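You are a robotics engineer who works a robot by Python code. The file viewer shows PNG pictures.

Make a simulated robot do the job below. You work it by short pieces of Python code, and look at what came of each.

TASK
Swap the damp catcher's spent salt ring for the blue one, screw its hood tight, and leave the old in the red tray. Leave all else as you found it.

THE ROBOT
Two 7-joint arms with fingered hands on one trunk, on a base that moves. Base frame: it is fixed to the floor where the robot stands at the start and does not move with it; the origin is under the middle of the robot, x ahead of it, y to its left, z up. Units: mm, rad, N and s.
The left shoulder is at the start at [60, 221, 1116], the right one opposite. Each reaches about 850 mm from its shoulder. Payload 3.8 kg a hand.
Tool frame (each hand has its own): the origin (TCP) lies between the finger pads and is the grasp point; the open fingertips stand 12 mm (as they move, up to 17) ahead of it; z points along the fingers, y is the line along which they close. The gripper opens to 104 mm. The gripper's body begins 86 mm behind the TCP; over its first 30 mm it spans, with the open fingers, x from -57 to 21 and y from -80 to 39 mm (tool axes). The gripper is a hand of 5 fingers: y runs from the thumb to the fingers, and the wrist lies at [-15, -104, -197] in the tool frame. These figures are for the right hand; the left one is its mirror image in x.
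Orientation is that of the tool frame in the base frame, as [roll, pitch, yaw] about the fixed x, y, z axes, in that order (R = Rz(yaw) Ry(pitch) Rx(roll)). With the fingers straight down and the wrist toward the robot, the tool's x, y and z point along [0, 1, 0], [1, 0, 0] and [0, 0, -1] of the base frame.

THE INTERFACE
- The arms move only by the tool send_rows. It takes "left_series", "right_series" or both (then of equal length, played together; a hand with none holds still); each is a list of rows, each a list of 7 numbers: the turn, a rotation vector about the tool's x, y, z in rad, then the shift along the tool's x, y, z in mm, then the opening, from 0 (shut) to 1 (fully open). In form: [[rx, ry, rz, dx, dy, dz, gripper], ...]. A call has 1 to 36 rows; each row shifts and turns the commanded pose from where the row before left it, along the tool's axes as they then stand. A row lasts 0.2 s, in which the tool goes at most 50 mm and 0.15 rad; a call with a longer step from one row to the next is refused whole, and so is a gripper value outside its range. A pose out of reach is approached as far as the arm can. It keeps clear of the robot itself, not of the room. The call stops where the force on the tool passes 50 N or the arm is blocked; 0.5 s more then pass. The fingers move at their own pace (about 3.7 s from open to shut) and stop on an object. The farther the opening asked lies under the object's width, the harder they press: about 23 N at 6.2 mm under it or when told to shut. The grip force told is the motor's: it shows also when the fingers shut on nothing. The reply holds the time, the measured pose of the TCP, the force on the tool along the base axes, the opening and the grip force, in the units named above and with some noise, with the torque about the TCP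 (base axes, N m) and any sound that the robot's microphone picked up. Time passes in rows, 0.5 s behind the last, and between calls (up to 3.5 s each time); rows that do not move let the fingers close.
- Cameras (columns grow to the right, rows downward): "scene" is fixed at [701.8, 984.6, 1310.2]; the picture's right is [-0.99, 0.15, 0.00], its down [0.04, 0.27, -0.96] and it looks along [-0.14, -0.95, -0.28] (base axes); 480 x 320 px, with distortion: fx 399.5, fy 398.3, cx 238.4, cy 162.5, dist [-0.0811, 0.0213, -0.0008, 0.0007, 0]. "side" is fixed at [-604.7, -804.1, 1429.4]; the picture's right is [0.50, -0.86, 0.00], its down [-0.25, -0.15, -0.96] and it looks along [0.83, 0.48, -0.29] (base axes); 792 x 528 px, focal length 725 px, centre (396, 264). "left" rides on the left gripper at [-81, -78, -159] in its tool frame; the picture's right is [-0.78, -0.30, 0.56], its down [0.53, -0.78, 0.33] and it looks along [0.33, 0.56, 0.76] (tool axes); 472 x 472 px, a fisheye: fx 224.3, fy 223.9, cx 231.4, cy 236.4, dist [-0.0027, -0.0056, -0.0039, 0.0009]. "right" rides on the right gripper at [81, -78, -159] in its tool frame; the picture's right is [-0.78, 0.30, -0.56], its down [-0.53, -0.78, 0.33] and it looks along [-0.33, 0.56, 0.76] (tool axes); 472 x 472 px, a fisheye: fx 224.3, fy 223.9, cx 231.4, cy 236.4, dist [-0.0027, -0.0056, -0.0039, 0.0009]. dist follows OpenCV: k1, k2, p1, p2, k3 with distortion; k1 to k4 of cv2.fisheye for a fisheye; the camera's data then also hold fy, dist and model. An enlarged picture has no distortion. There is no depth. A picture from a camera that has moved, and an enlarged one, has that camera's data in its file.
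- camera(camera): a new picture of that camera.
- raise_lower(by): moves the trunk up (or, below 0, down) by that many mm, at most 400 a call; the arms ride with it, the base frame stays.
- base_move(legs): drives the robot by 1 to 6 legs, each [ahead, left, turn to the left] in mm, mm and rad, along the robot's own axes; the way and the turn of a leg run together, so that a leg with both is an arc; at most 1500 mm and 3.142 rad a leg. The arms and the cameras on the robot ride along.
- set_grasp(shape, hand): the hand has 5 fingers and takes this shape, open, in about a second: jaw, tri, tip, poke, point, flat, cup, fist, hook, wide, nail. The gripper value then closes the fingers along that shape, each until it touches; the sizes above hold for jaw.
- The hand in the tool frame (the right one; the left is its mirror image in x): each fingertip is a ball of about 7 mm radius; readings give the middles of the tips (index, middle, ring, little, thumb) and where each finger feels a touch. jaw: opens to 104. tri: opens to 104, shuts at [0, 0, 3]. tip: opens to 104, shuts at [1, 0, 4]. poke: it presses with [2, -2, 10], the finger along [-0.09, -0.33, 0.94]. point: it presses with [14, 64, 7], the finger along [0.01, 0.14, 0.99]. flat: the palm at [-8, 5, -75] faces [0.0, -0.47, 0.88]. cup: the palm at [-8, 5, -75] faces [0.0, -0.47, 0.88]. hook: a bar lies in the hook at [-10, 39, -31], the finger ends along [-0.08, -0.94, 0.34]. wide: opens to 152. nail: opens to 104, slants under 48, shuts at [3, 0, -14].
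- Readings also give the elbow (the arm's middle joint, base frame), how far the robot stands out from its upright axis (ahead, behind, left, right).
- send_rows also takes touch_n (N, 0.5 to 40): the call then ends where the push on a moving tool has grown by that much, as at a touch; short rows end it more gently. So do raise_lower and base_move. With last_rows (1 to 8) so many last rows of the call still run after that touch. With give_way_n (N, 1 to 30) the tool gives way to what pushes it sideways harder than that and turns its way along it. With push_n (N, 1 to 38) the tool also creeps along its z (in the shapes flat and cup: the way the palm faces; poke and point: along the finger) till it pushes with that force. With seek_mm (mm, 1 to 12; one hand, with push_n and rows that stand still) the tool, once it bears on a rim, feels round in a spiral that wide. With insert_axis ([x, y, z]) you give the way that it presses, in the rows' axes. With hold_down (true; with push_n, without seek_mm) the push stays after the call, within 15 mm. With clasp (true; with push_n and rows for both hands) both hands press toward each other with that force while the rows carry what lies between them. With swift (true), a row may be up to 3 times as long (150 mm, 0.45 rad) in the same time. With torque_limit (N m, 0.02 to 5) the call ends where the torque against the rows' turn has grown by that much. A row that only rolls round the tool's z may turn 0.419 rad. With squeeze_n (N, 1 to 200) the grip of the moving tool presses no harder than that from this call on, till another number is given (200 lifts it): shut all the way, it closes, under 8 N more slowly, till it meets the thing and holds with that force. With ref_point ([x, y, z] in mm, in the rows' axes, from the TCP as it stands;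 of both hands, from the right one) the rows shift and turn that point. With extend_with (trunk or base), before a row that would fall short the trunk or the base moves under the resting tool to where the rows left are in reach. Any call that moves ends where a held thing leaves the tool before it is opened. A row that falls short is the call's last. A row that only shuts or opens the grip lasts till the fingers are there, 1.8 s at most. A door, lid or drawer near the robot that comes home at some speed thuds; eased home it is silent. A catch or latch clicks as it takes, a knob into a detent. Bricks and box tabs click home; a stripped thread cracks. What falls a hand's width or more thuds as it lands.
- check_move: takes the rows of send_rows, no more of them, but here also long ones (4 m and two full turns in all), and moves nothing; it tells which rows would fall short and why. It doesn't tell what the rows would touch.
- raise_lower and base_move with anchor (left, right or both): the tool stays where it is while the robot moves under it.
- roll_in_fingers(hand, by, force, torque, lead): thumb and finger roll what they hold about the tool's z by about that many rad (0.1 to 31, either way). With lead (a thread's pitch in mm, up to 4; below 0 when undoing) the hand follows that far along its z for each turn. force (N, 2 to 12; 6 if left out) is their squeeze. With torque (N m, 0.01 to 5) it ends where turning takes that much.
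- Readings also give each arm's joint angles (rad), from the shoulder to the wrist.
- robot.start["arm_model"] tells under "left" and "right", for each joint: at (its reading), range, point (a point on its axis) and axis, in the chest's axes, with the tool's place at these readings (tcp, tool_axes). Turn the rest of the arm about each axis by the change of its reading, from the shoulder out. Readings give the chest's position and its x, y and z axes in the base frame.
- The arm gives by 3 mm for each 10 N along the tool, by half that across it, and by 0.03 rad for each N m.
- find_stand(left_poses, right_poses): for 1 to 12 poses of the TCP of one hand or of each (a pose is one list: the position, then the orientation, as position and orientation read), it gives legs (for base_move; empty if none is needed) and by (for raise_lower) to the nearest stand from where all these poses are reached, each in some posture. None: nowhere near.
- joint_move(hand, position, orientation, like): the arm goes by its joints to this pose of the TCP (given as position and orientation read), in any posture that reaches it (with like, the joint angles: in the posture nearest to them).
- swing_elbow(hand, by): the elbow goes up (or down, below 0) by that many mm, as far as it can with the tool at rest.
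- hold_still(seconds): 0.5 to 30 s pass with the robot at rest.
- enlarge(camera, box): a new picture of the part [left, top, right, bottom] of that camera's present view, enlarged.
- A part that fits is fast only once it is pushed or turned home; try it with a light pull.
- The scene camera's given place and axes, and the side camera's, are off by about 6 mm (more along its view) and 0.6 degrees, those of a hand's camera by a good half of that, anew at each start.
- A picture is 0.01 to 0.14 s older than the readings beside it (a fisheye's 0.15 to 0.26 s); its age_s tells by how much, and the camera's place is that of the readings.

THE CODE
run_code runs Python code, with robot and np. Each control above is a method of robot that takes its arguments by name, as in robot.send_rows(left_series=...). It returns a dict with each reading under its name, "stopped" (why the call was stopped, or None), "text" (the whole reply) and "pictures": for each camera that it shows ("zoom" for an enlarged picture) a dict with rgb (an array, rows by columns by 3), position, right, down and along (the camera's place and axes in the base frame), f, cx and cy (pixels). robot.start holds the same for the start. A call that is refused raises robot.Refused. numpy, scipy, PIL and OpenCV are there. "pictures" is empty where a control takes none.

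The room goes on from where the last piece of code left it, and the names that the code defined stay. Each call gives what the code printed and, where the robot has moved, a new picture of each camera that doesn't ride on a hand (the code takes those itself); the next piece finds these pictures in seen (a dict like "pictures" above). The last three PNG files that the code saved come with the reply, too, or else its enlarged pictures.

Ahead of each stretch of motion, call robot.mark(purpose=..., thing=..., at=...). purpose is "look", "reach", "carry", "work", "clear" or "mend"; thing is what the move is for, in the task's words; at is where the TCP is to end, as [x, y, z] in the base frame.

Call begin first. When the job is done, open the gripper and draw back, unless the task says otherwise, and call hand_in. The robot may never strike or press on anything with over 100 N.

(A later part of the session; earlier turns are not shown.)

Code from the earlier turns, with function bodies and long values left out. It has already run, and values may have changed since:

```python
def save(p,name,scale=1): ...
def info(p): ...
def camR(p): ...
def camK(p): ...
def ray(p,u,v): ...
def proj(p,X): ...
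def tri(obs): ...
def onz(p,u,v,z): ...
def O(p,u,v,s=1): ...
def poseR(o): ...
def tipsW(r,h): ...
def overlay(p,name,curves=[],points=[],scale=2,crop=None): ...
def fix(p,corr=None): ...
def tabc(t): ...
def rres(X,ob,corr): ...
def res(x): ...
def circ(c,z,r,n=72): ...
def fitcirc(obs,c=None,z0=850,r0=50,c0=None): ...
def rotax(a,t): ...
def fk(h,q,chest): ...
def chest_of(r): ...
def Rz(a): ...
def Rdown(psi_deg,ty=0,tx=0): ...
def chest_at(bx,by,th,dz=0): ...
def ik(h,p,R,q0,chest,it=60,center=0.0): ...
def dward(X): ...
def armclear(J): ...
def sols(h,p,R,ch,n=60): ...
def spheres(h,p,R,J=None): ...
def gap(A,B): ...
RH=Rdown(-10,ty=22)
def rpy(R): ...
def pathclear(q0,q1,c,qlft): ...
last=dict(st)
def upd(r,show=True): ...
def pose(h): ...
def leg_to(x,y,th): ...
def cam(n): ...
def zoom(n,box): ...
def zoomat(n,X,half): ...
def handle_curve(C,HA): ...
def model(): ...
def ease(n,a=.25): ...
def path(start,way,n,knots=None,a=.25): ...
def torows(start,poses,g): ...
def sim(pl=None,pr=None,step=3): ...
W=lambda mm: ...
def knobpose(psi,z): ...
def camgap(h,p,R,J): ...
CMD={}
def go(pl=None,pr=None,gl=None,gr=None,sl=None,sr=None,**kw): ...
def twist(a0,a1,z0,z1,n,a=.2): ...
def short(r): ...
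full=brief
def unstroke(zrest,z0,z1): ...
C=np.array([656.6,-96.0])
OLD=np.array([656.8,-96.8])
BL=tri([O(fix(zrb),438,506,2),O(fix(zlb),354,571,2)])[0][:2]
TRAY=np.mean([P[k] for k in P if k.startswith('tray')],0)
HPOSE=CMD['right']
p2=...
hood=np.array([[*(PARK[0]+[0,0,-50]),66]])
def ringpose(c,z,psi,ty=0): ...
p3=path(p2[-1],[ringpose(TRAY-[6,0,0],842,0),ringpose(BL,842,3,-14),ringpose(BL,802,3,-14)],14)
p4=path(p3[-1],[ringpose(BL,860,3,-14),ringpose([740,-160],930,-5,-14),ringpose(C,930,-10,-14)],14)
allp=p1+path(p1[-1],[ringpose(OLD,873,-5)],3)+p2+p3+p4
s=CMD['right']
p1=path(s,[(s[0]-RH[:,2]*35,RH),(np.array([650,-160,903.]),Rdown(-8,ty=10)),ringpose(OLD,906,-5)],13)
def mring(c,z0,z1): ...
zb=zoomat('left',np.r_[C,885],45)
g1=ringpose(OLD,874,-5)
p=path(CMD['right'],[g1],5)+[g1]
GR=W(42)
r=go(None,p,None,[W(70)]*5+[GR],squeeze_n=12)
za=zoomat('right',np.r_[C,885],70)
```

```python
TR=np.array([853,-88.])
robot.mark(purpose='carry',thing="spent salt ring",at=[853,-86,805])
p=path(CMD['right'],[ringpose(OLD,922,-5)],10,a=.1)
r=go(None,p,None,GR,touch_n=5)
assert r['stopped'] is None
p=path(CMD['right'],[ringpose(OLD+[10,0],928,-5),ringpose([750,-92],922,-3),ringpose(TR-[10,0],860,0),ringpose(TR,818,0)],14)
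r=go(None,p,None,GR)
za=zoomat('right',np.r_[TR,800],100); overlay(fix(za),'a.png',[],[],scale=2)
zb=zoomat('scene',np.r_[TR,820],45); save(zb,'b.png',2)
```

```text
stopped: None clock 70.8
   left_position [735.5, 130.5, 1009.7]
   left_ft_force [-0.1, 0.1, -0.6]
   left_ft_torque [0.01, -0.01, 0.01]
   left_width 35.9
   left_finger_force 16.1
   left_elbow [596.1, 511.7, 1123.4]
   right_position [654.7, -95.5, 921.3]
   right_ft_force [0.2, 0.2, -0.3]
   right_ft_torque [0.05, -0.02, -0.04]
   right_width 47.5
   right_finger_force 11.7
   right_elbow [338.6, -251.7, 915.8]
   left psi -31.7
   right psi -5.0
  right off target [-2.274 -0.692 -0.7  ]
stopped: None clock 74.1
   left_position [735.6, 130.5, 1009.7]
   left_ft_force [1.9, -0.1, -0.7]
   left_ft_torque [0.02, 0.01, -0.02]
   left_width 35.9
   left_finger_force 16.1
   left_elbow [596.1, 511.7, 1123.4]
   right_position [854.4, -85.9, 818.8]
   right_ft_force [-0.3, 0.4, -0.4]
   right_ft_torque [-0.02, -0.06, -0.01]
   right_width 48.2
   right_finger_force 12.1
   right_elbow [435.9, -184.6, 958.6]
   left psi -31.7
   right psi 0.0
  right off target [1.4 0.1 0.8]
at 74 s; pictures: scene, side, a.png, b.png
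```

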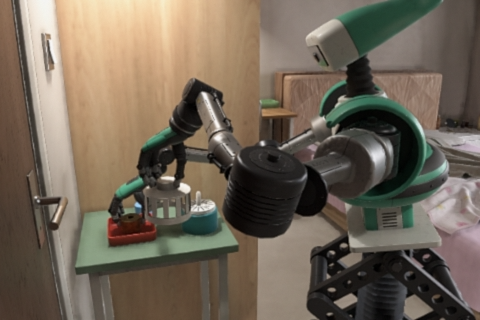

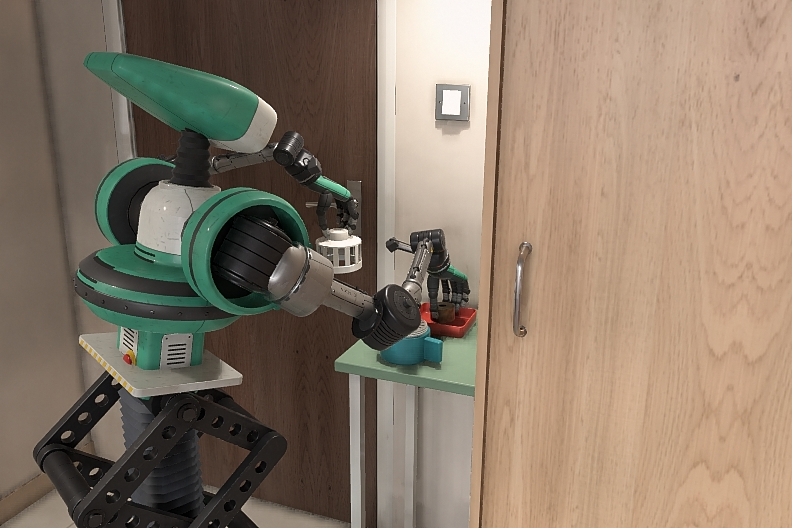

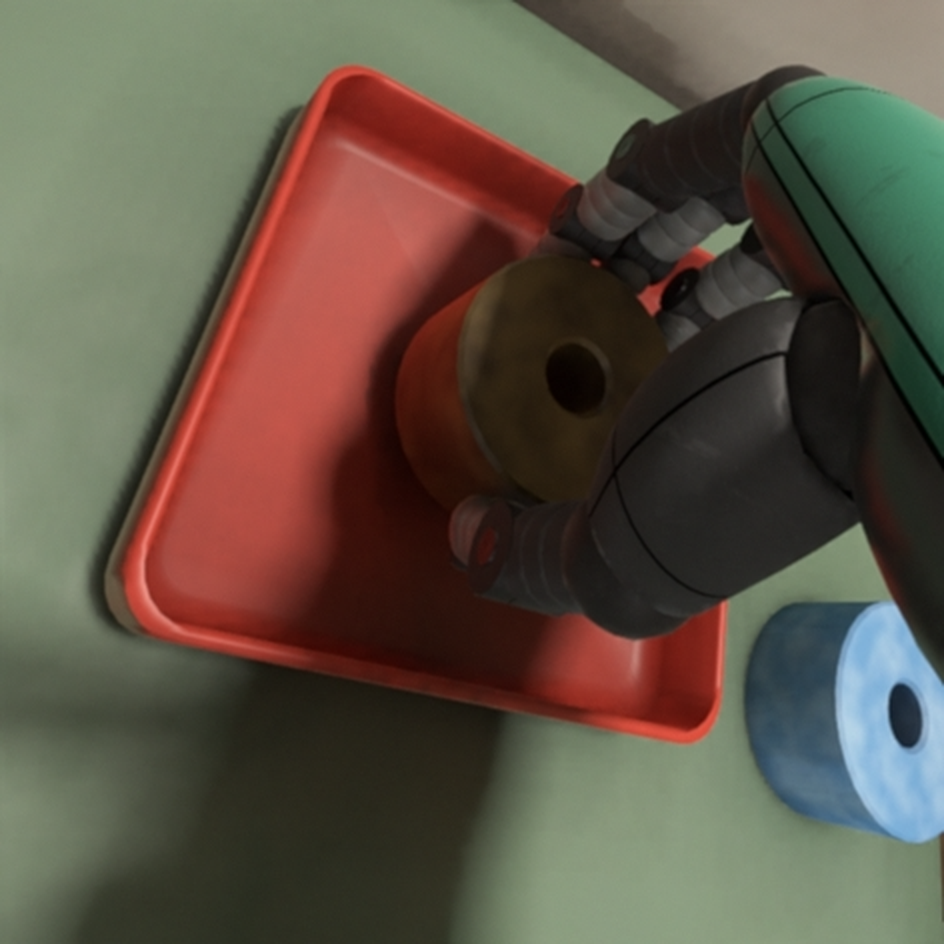

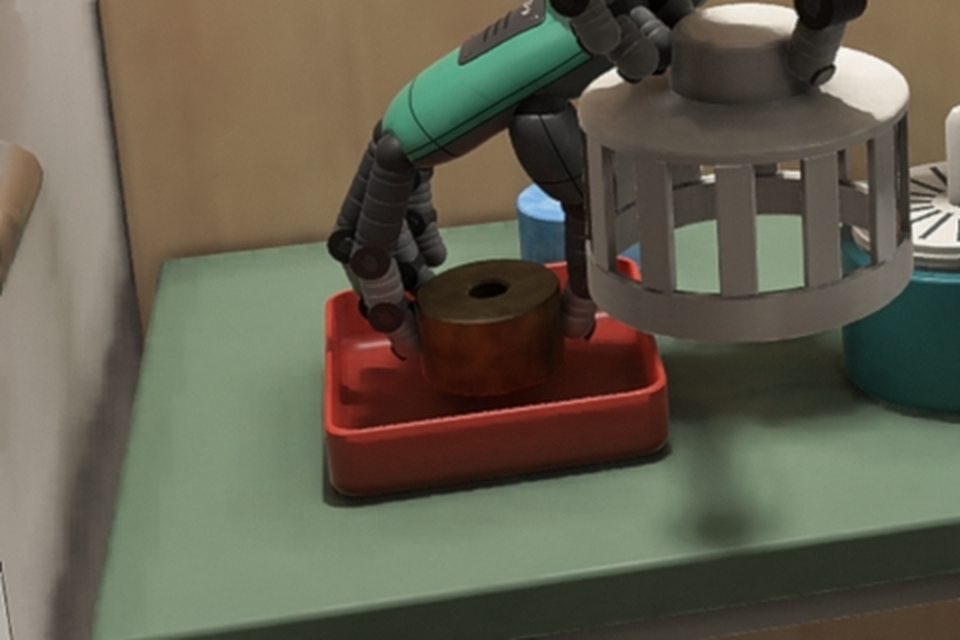

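```python
print('blue',onz(fix(za),908/2,716/2,811))
TR=np.array([848,-88.])
robot.mark(purpose='carry',thing="spent salt ring",at=[848,-86,805])
p=[ringpose(TR+[dx,0],z,0) for dx,z in[(3,815),(1,812),(0,810),(0,808),(0,806.5),(0,805),(0,803.5),(0,802),(0,800.5),(0,799)]]
r=go(None,p,None,GR,touch_n=2.5)
if r['stopped']:
    CMD['right']=(pose('right')[0],Rdown(0))
    robot.mark(purpose='clear',thing="spent salt ring",at=[float(v) for v in CMD['right'][0]])
    r=go(None,[CMD['right']],None,W(64))
za=zoomat('right',np.r_[TR,800],100); overlay(fix(za),'a.png',[],[],scale=2)
zb=zoomat('scene',np.r_[TR,820],45); save(zb,'b.png',2)
```

```text
blue [ 829.83  -233.421  811.   ]
stopped: stopped in row 9 (right hand): the force on the tool changed by as much as was asked; the commanded pose now lies on the row's line, as far along as the tool got clock 76.5
   left_position [735.4, 130.5, 1009.6]
   left_ft_force [0.1, -0.1, -0.1]
   left_ft_torque [0.0, -0.02, 0.03]
   left_width 35.9
   left_finger_force 15.9
   left_elbow [596.1, 511.7, 1123.4]
   right_position [848.0, -84.7, 804.7]
   right_ft_force [1.7, -0.5, -0.4]
   right_ft_torque [-0.04, -0.02, 0.0]
   right_width 47.6
   right_finger_force 12.1
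   right_elbow [429.8, -182.2, 952.4]
  EXTRA stopped in row 9 (right hand) the force on the tool changed by as much as was asked; the commanded pose now lies on the row's line, as far along as the tool got
   left psi -31.7
   right psi 0.0
  right off target [0.  1.3 5.7]
stopped: None clock 77.7
   left_position [735.4, 130.5, 1009.7]
   left_ft_force [-0.2, -0.2, -1.0]
   left_mean force [-0.34, 0.05, -0.3]
   left_ft_torque [0.02, 0.01, -0.01]
   left_width 35.9
   left_finger_force 15.8
   left_elbow [596.1, 511.7, 1123.4]
   right_position [847.6, -84.6, 804.2]
   right_ft_force [-0.5, 0.7, 0.6]
   right_mean force [0.15, 0.13, 0.15]
   right_ft_torque [-0.02, 0.03, 0.02]
   right_width 65.2
   right_finger_force 0.0
   right_elbow [427.0, -183.7, 952.1]
   left psi -31.7
   right psi 0.0
  right off target [-0.4  0.1 -0.5]
at 78 s; pictures: scene, side, a.png, b.png
```

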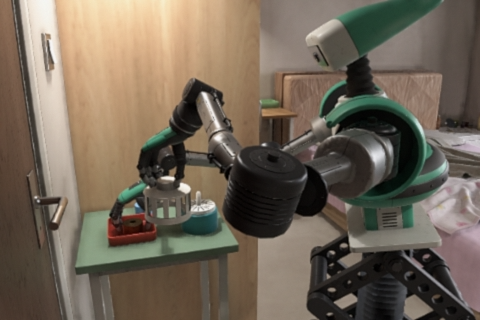

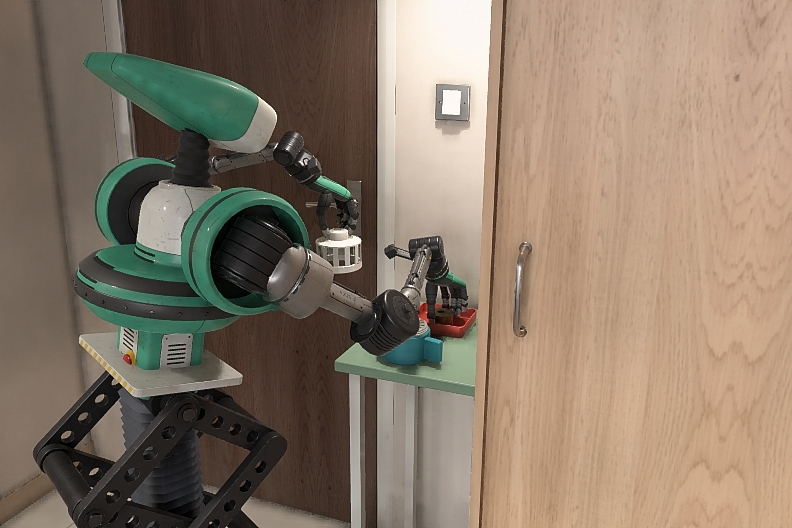

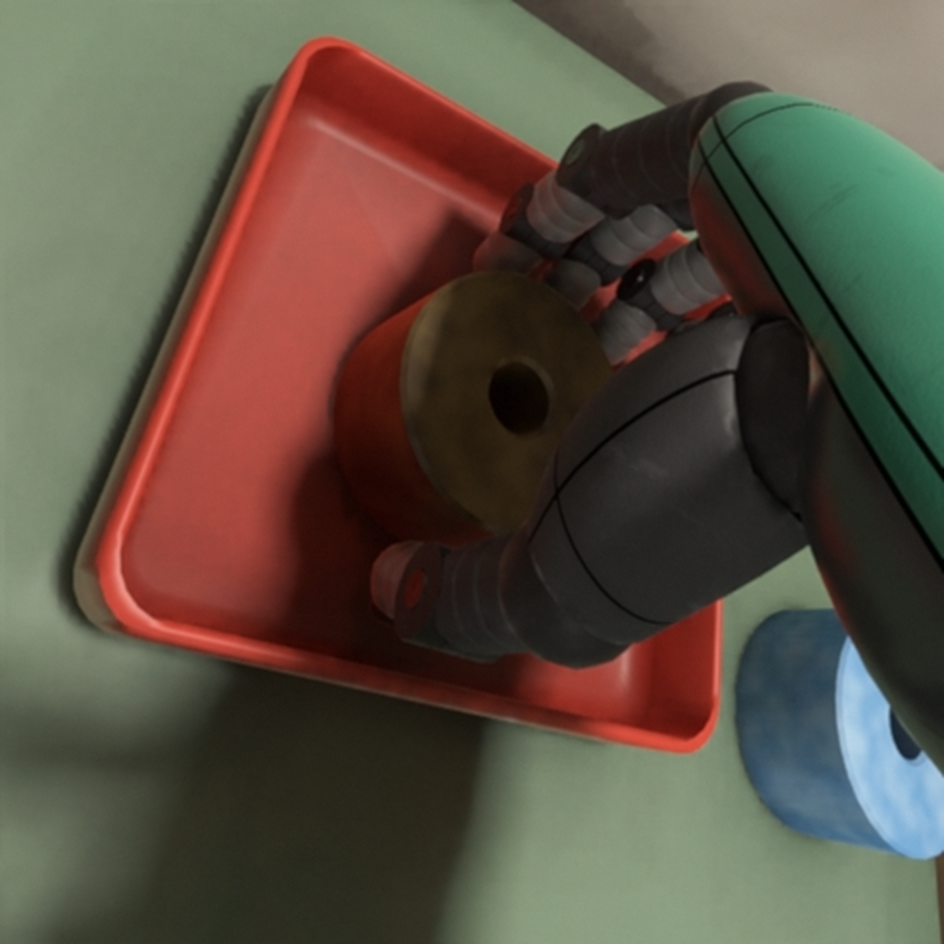

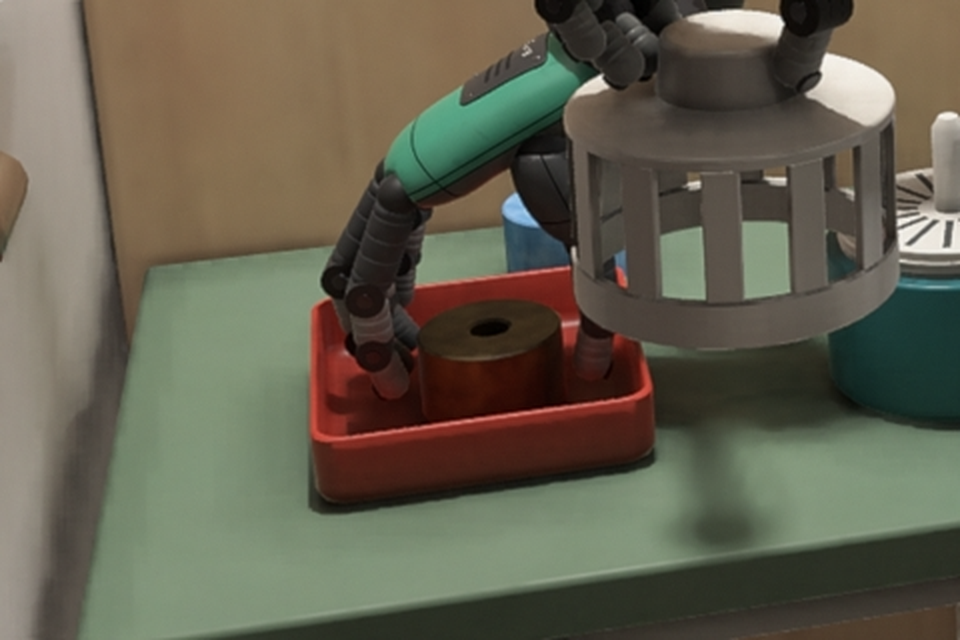

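```python
BL=np.array([830.5,-232.5]); CMD['right']=(np.array([847.7,-84.8,804.3]),Rdown(0)); s=CMD['right']
TY=-14
p=path(s,[(s[0]+[0,0,30],s[1]),ringpose([842,-150],846,1,-7),ringpose(BL,836,3,TY)],11)
robot.mark(purpose='reach',thing="blue salt ring",at=[float(v) for v in ringpose(BL,801,3,TY)[0]])
r=go(None,p,None,[W(64)]*4+[W(72)]*7)
za=zoomat('right',np.r_[BL,811],80); overlay(fix(za),'a.png',mring(BL,777,811),list(tipsW(last,'right')),scale=2)
zb=zoomat('left',np.r_[BL,830],45); overlay(fix(zb),'b.png',mring(BL,777,811),list(tipsW(last,'right')),scale=2)
```

```text
stopped: None clock 80.3
   left_position [735.4, 130.4, 1009.8]
   left_ft_force [0.4, 1.4, 0.2]
   left_ft_torque [-0.01, 0.01, -0.03]
   left_width 35.9
   left_finger_force 15.9
   left_elbow [596.1, 511.7, 1123.4]
   right_position [830.4, -230.7, 836.5]
   right_ft_force [0.9, 0.3, -1.0]
   right_ft_torque [0.0, 0.0, -0.01]
   right_width 73.6
   right_finger_force 0.0
   right_elbow [401.7, -243.8, 969.3]
   left psi -31.7
   right psi 3.1
  right off target [ 0.052 -1.104  1.103]
at 80 s; pictures: scene, side, a.png, b.png
```

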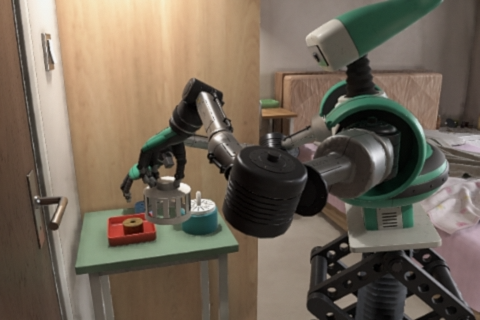

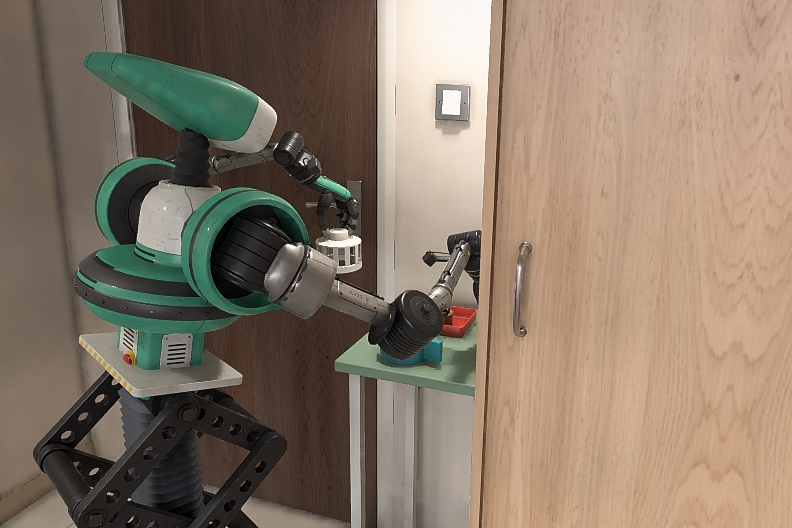

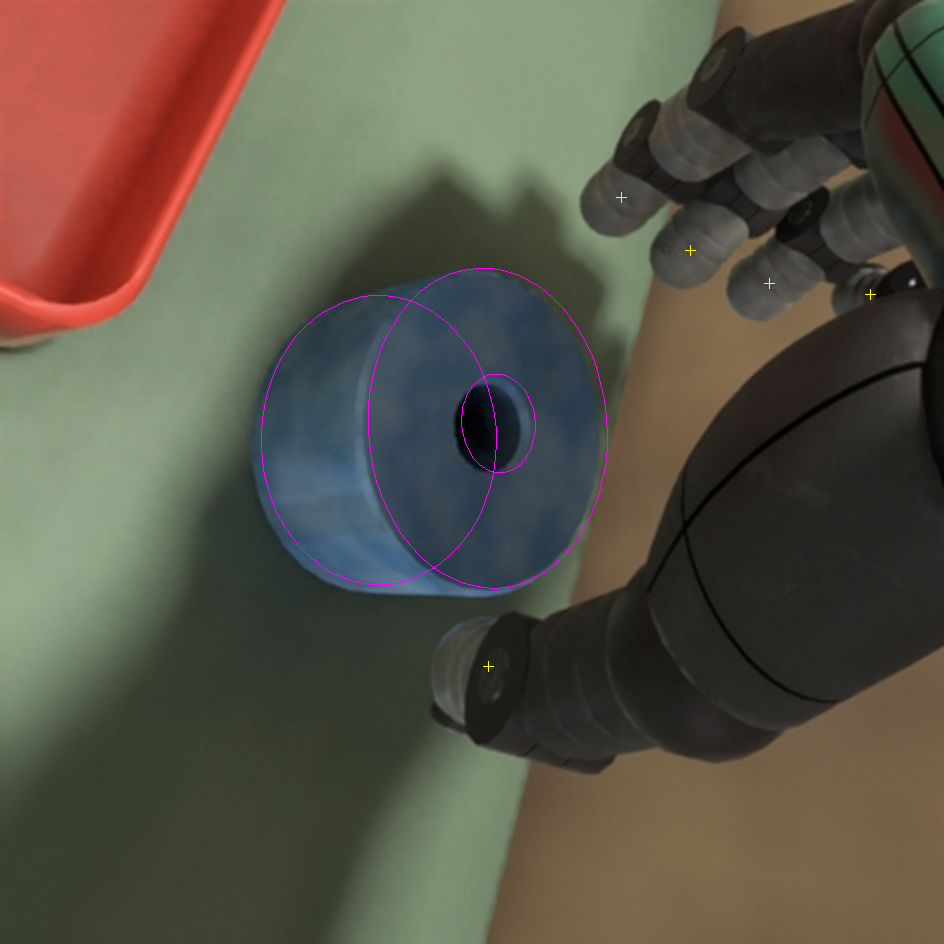

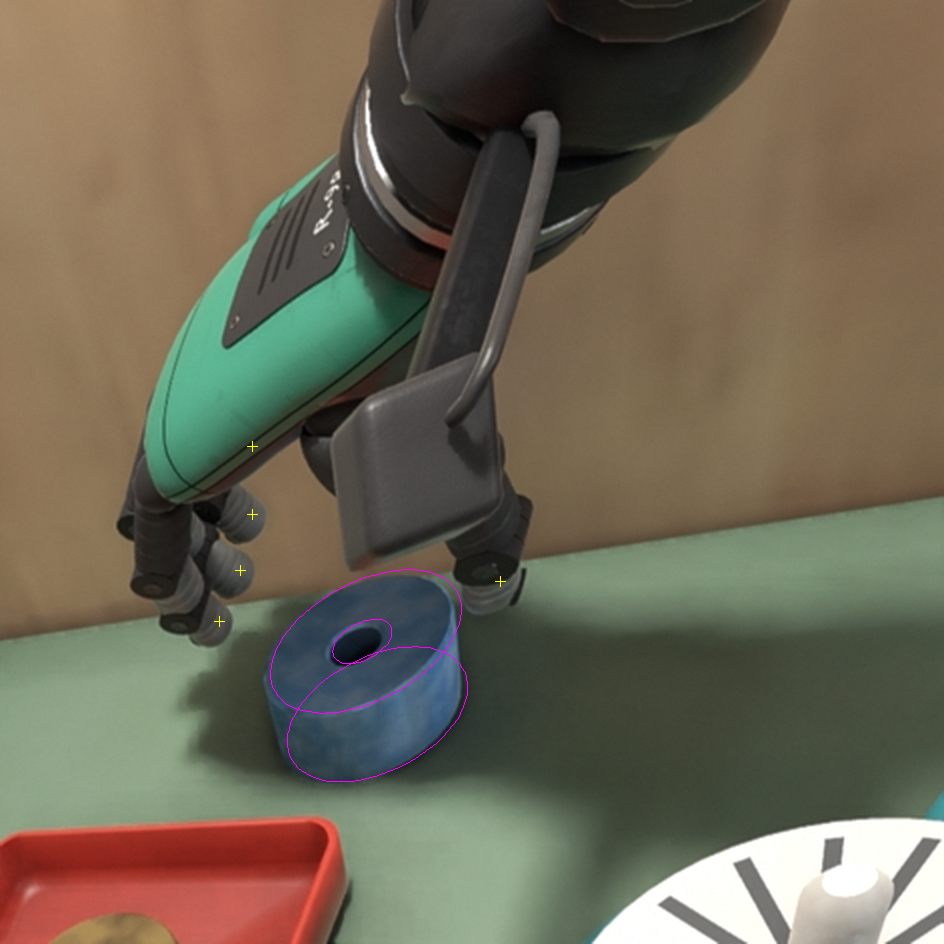

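```python
BL=np.array([830.5,-231.0]); CMD['right']=(CMD['right'][0]+[0,-.5,.7],CMD['right'][1])
g2=ringpose(BL,801,3,TY)
p=path(CMD['right'],[g2],5)+[g2]
robot.mark(purpose='reach',thing="blue salt ring",at=[float(v) for v in g2[0]])
r=go(None,p,None,[W(72)]*5+[GR],squeeze_n=14); print(r.get('right_touch'),r['right_fingertips'])
stB=dict(last)
zg=zoomat('right',np.r_[BL,811],70); overlay(fix(zg),'a.png',mring(BL,777,811),list(tipsW(last,'right')),scale=2)
def mpost(c): return [circ(c,893,4),circ(c,851,7),circ(c,851,47.8)]
zb=zoomat('left',np.r_[C,870],40); overlay(fix(zb),'b.png',mpost(C),[],scale=2)
```

```text
stopped: None clock 82.8
   left_position [735.5, 130.4, 1009.7]
   left_ft_force [0.5, 0.0, -1.1]
   left_ft_torque [0.02, 0.0, -0.01]
   left_width 36.1
   left_finger_force 16.1
   left_elbow [596.1, 511.7, 1123.4]
   right_position [830.4, -227.9, 799.6]
   right_ft_force [-0.4, -0.5, 0.1]
   right_ft_torque [-0.04, -0.02, 0.0]
   right_width 47.9
   right_finger_force 14.2
   right_elbow [398.8, -238.4, 954.9]
   left psi -31.7
   right psi 3.1
  right off target [ 0.052  0.196 -0.797]
[[5.1, 27.4, 3.6], [-9.5, 25.9, 3.7], None, None, [-1.5, -29.2, 3.2]] [[6.0, 30.7, 3.9], [-11.6, 31.0, 3.6], [-27.6, 24.3, -0.9], [-42.1, 26.3, -10.8], [-0.1, -33.9, 2.8]]
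at 83 s; pictures: scene, side, a.png, b.png
```

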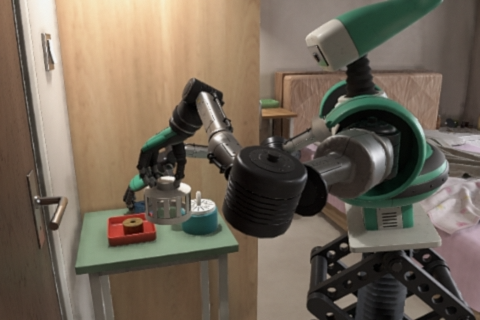

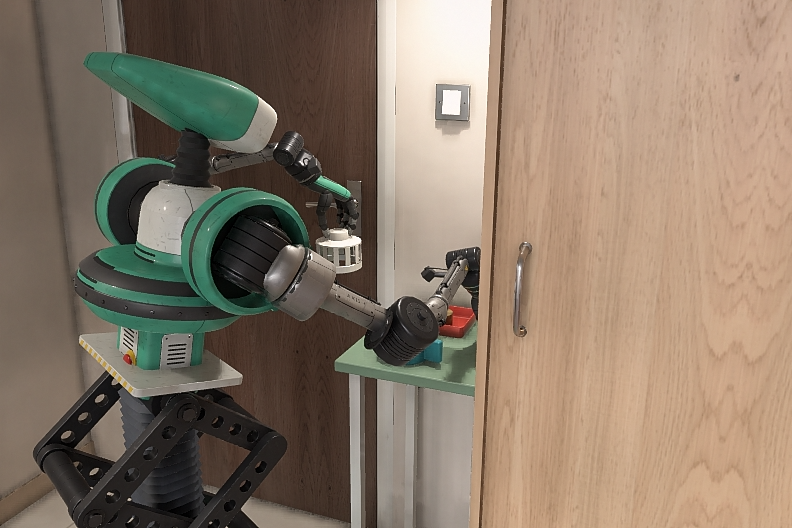

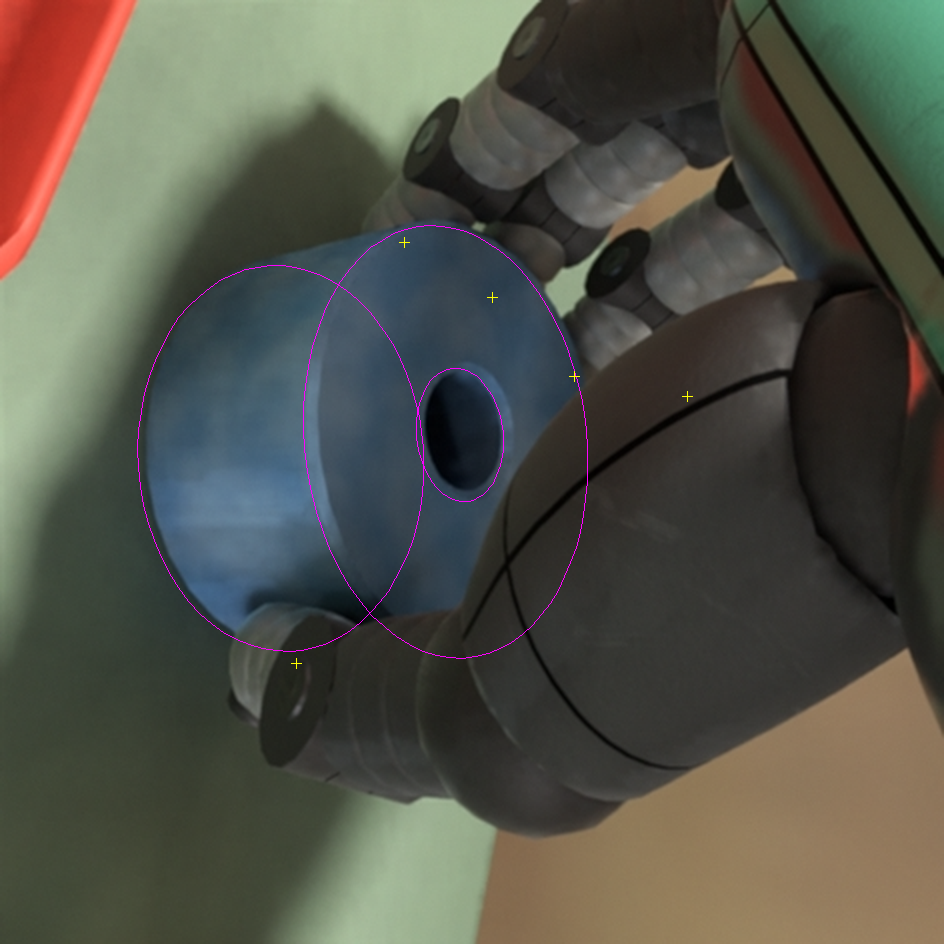

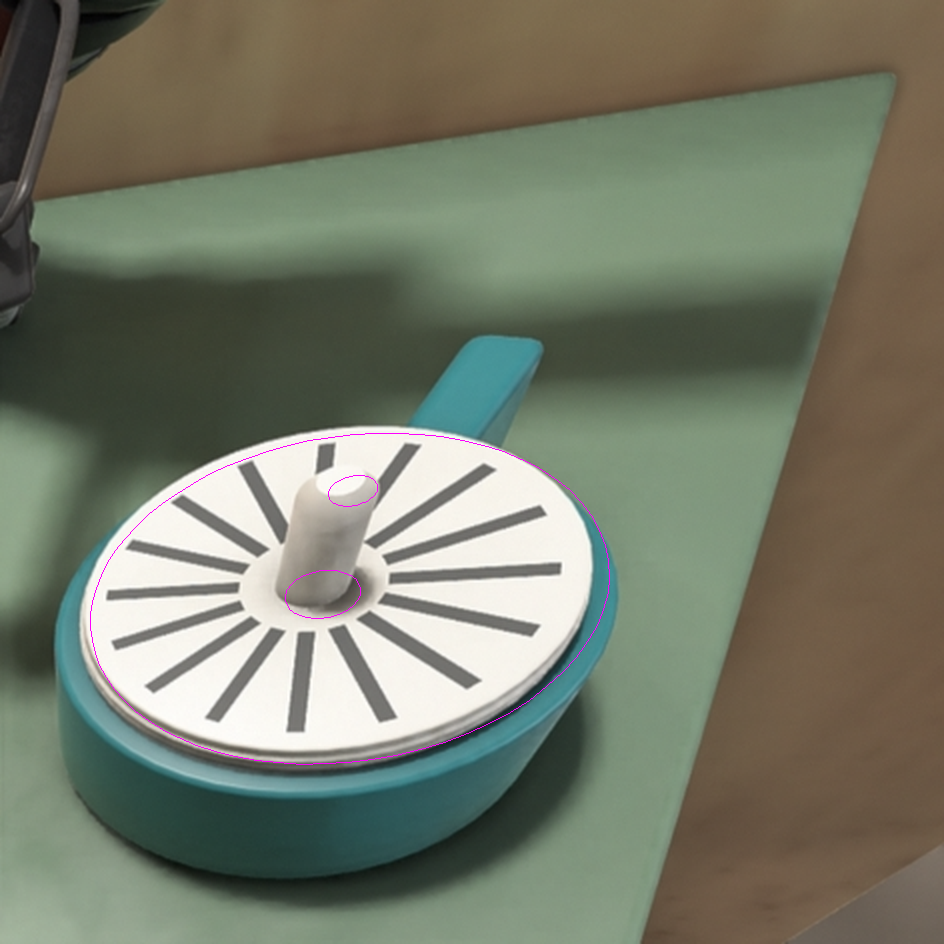

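```python
C=np.array([657.3,-96.7])
pB,RB=pose('right'); ringtop=onz(fix(zg),466/2,430/2,811); print(ringtop)
RT=RB.T@(ringtop-pB); RBOT=RB.T@(ringtop-[0,0,34]-pB); print(RT,RBOT)
def bluepose(c,zbot,psi):
    R=Rdown(psi,ty=TY); return np.r_[c[:2],zbot]-R@RBOT,R
s=CMD['right']
p=path(s,[(s[0]+[-3,4,45],s[1]),bluepose([745,-160],898,-1),bluepose(C+[12,-8],906,-5),bluepose(C,901,-5)],15)
p+=[p[-1]]
sim(None,p,step=5)
print(robot.check_move(right_series=torows(s,p,GR))['text'])
robot.mark(purpose='carry',thing="blue salt ring",at=[float(v) for v in bluepose(C,851,-5)[0]])
r=go(None,p,None,GR)
pp,RR=pose('right'); cb=pp+RR@RBOT; print(cb)
za=zoomat('right',np.r_[C,895],85); overlay(fix(za),'a.png',mring(cb,cb[2],cb[2]+34)+mpost(C),[],scale=2.5)
zb=zoomat('left',np.r_[C,890],40); overlay(fix(zb),'b.png',mring(cb,cb[2],cb[2]+34)+mpost(C),[],scale=2)
zc=zoomat('scene',np.r_[C,890],27); overlay(fix(zc),'c.png',[],[],scale=2.5)
```

```text
[ 831.539 -231.56   811.   ]
[ -6.328   0.993 -10.179] [ 1.787  0.841 22.838]
0 0 0 gap (190, (12, 5)) ward 29 [ 596.  512. 1121.] [ 400. -239.  958.] [ 1.72  1.1  -1.25  2.21  1.23 -1.41  0.91] [ 1.08  0.36 -0.78  1.23  0.5  -1.14  0.09]
5 0 0 gap (152, (10, 5)) ward 35 [ 596.  512. 1121.] [ 397. -253.  971.] [ 1.72  1.1  -1.25  2.21  1.23 -1.41  0.91] [ 1.12  0.41 -0.75  1.5   0.51 -1.41  0.2 ]
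10 0 0 gap (94, (5, 5)) ward 38 [ 596.  512. 1121.] [ 376. -259.  953.] [ 1.72  1.1  -1.25  2.21  1.23 -1.41  0.91] [ 1.03  0.45 -0.77  1.99  0.44 -1.77  0.48]
15 0 0 gap (81, (5, 5)) ward 45 [ 596.  512. 1121.] [ 368. -255.  941.] [ 1.72  1.1  -1.25  2.21  1.23 -1.41  0.91] [ 0.97  0.45 -0.81  2.15  0.39 -1.89  0.6 ]
every row is in reach
right fingertips at the last pose, as now bent (base frame): [[687.0, -92.0, 918.0], [686.0, -108.0, 922.0], [678.0, -123.0, 930.0], [680.0, -134.0, 945.0], [622.0, -92.0, 920.0]]
stopped: None clock 86.3
   left_position [735.5, 130.4, 1009.7]
   left_ft_force [0.1, 0.4, -0.5]
   left_ft_torque [-0.03, -0.03, -0.04]
   left_width 36.7
   left_finger_force 15.9
   left_elbow [597.4, 513.6, 1120.7]
   right_position [657.0, -93.2, 923.8]
   right_ft_force [0.8, 0.4, -0.9]
   right_ft_torque [0.01, -0.03, -0.02]
   right_width 46.8
   right_finger_force 14.0
   right_elbow [367.3, -260.5, 943.5]
   left psi -31.7
   right psi -4.9
  right off target [ 0.208 -0.35   0.209]
[657.577 -96.957 901.195]
at 86 s; pictures: scene, side, a.png, b.png, c.png
```

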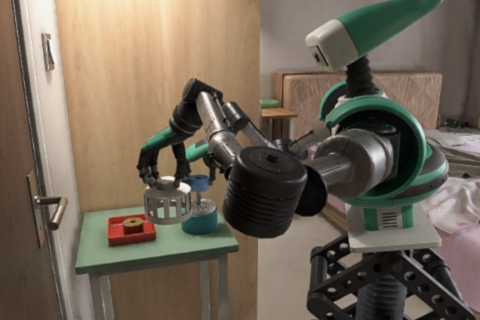

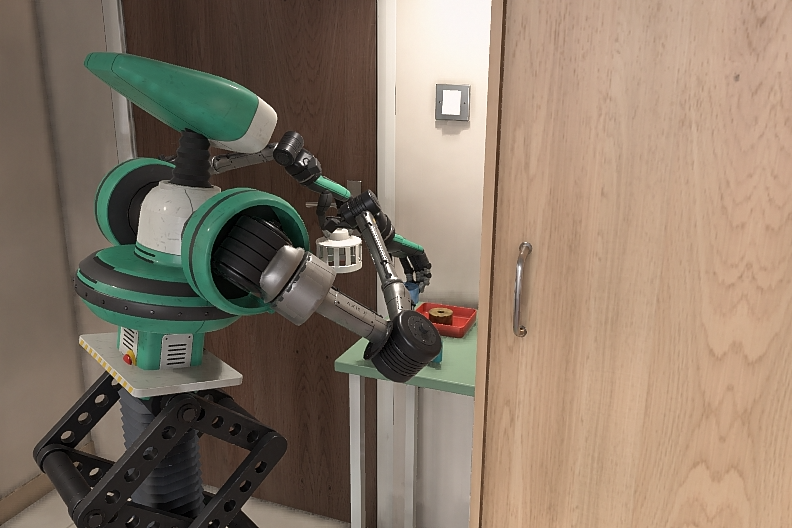

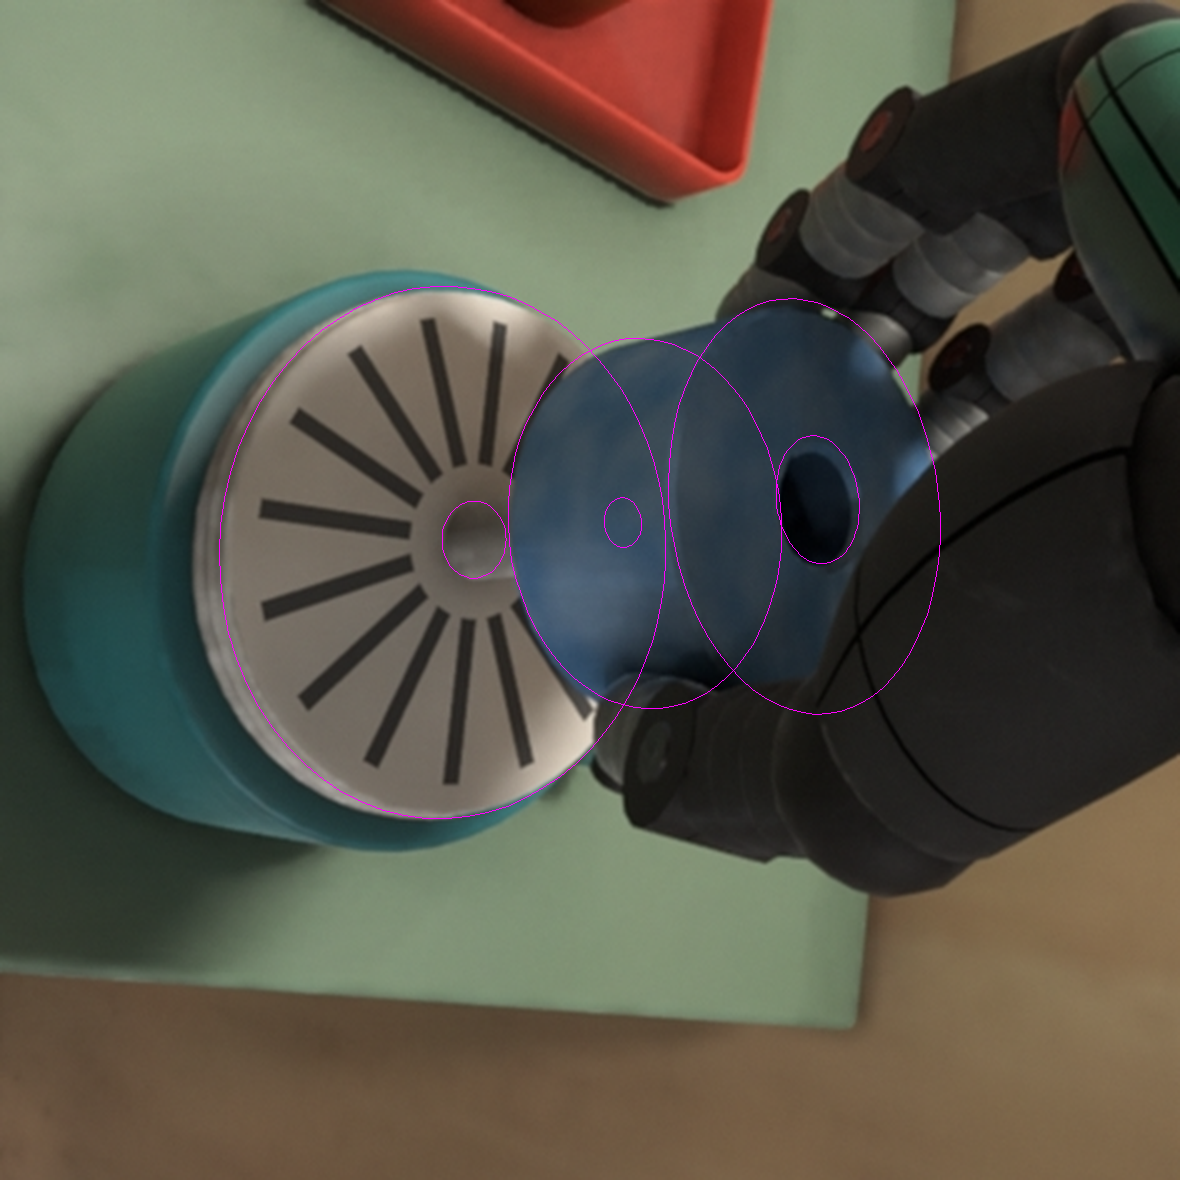

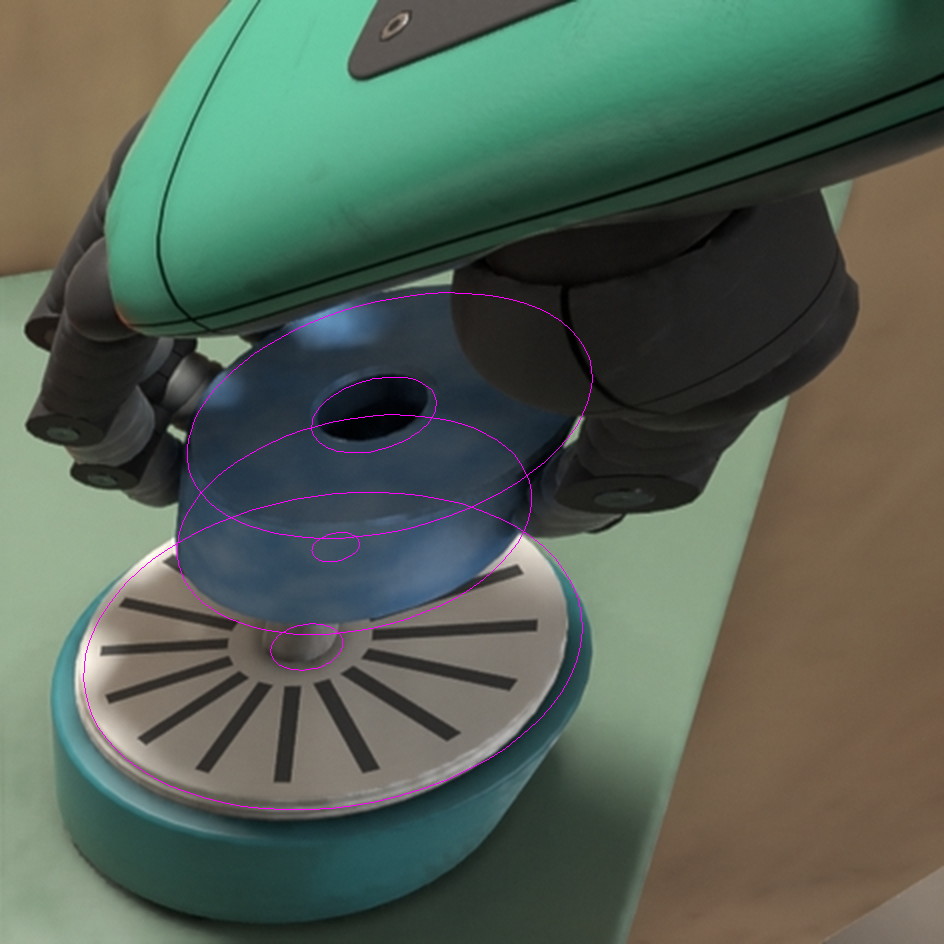

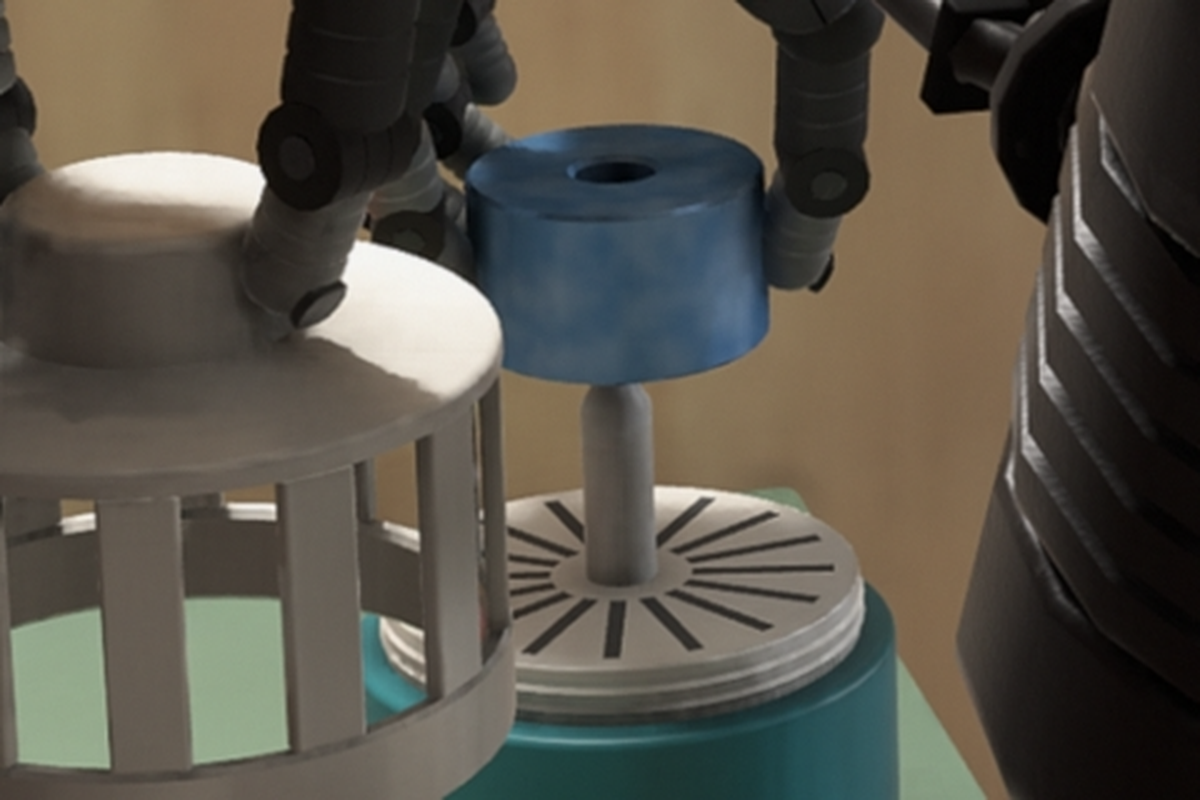

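```python
Ct=C+[.5,0]
p=[bluepose(Ct,z,-5) for z in(898,894,890,886,882,877,872,867,862,858,855,853,851.5,850,848.5,847,845.5)]
robot.mark(purpose='carry',thing="blue salt ring",at=[float(v) for v in bluepose(Ct,851,-5)[0]])
r=go(None,p,None,GR,touch_n=4)
pp,RR=pose('right'); cb=pp+RR@RBOT; print(cb)
za=zoomat('right',np.r_[C,875],85); overlay(fix(za),'a.png',mring(cb,cb[2],cb[2]+34)+mpost(C),[],scale=2)
zc=zoomat('scene',np.r_[C,890],27); overlay(fix(zc),'c.png',[],[],scale=2.5)
```

```text
stopped: stopped in row 16 (right hand): the force on the tool changed by as much as was asked; the commanded pose now lies on the row's line, as far along as the tool got clock 89.9
   left_position [735.5, 130.4, 1009.6]
   left_ft_force [0.0, -1.0, -0.4]
   left_ft_torque [0.0, -0.01, 0.07]
   left_width 36.4
   left_finger_force 16.0
   left_elbow [597.4, 513.6, 1120.7]
   right_position [657.4, -94.5, 873.3]
   right_ft_force [-0.7, 0.9, -1.4]
   right_ft_torque [0.0, -0.03, -0.01]
   right_width 46.6
   right_finger_force 14.3
   right_elbow [339.2, -263.6, 928.0]
  EXTRA stopped in row 16 (right hand) the force on the tool changed by as much as was asked; the commanded pose now lies on the row's line, as far along as the tool got
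   left psi -31.6
   right psi -4.9
  right off target [ 0.108 -1.65   5.209]
[657.977 -98.257 850.695]
at 90 s; pictures: scene, side, a.png, c.png
```

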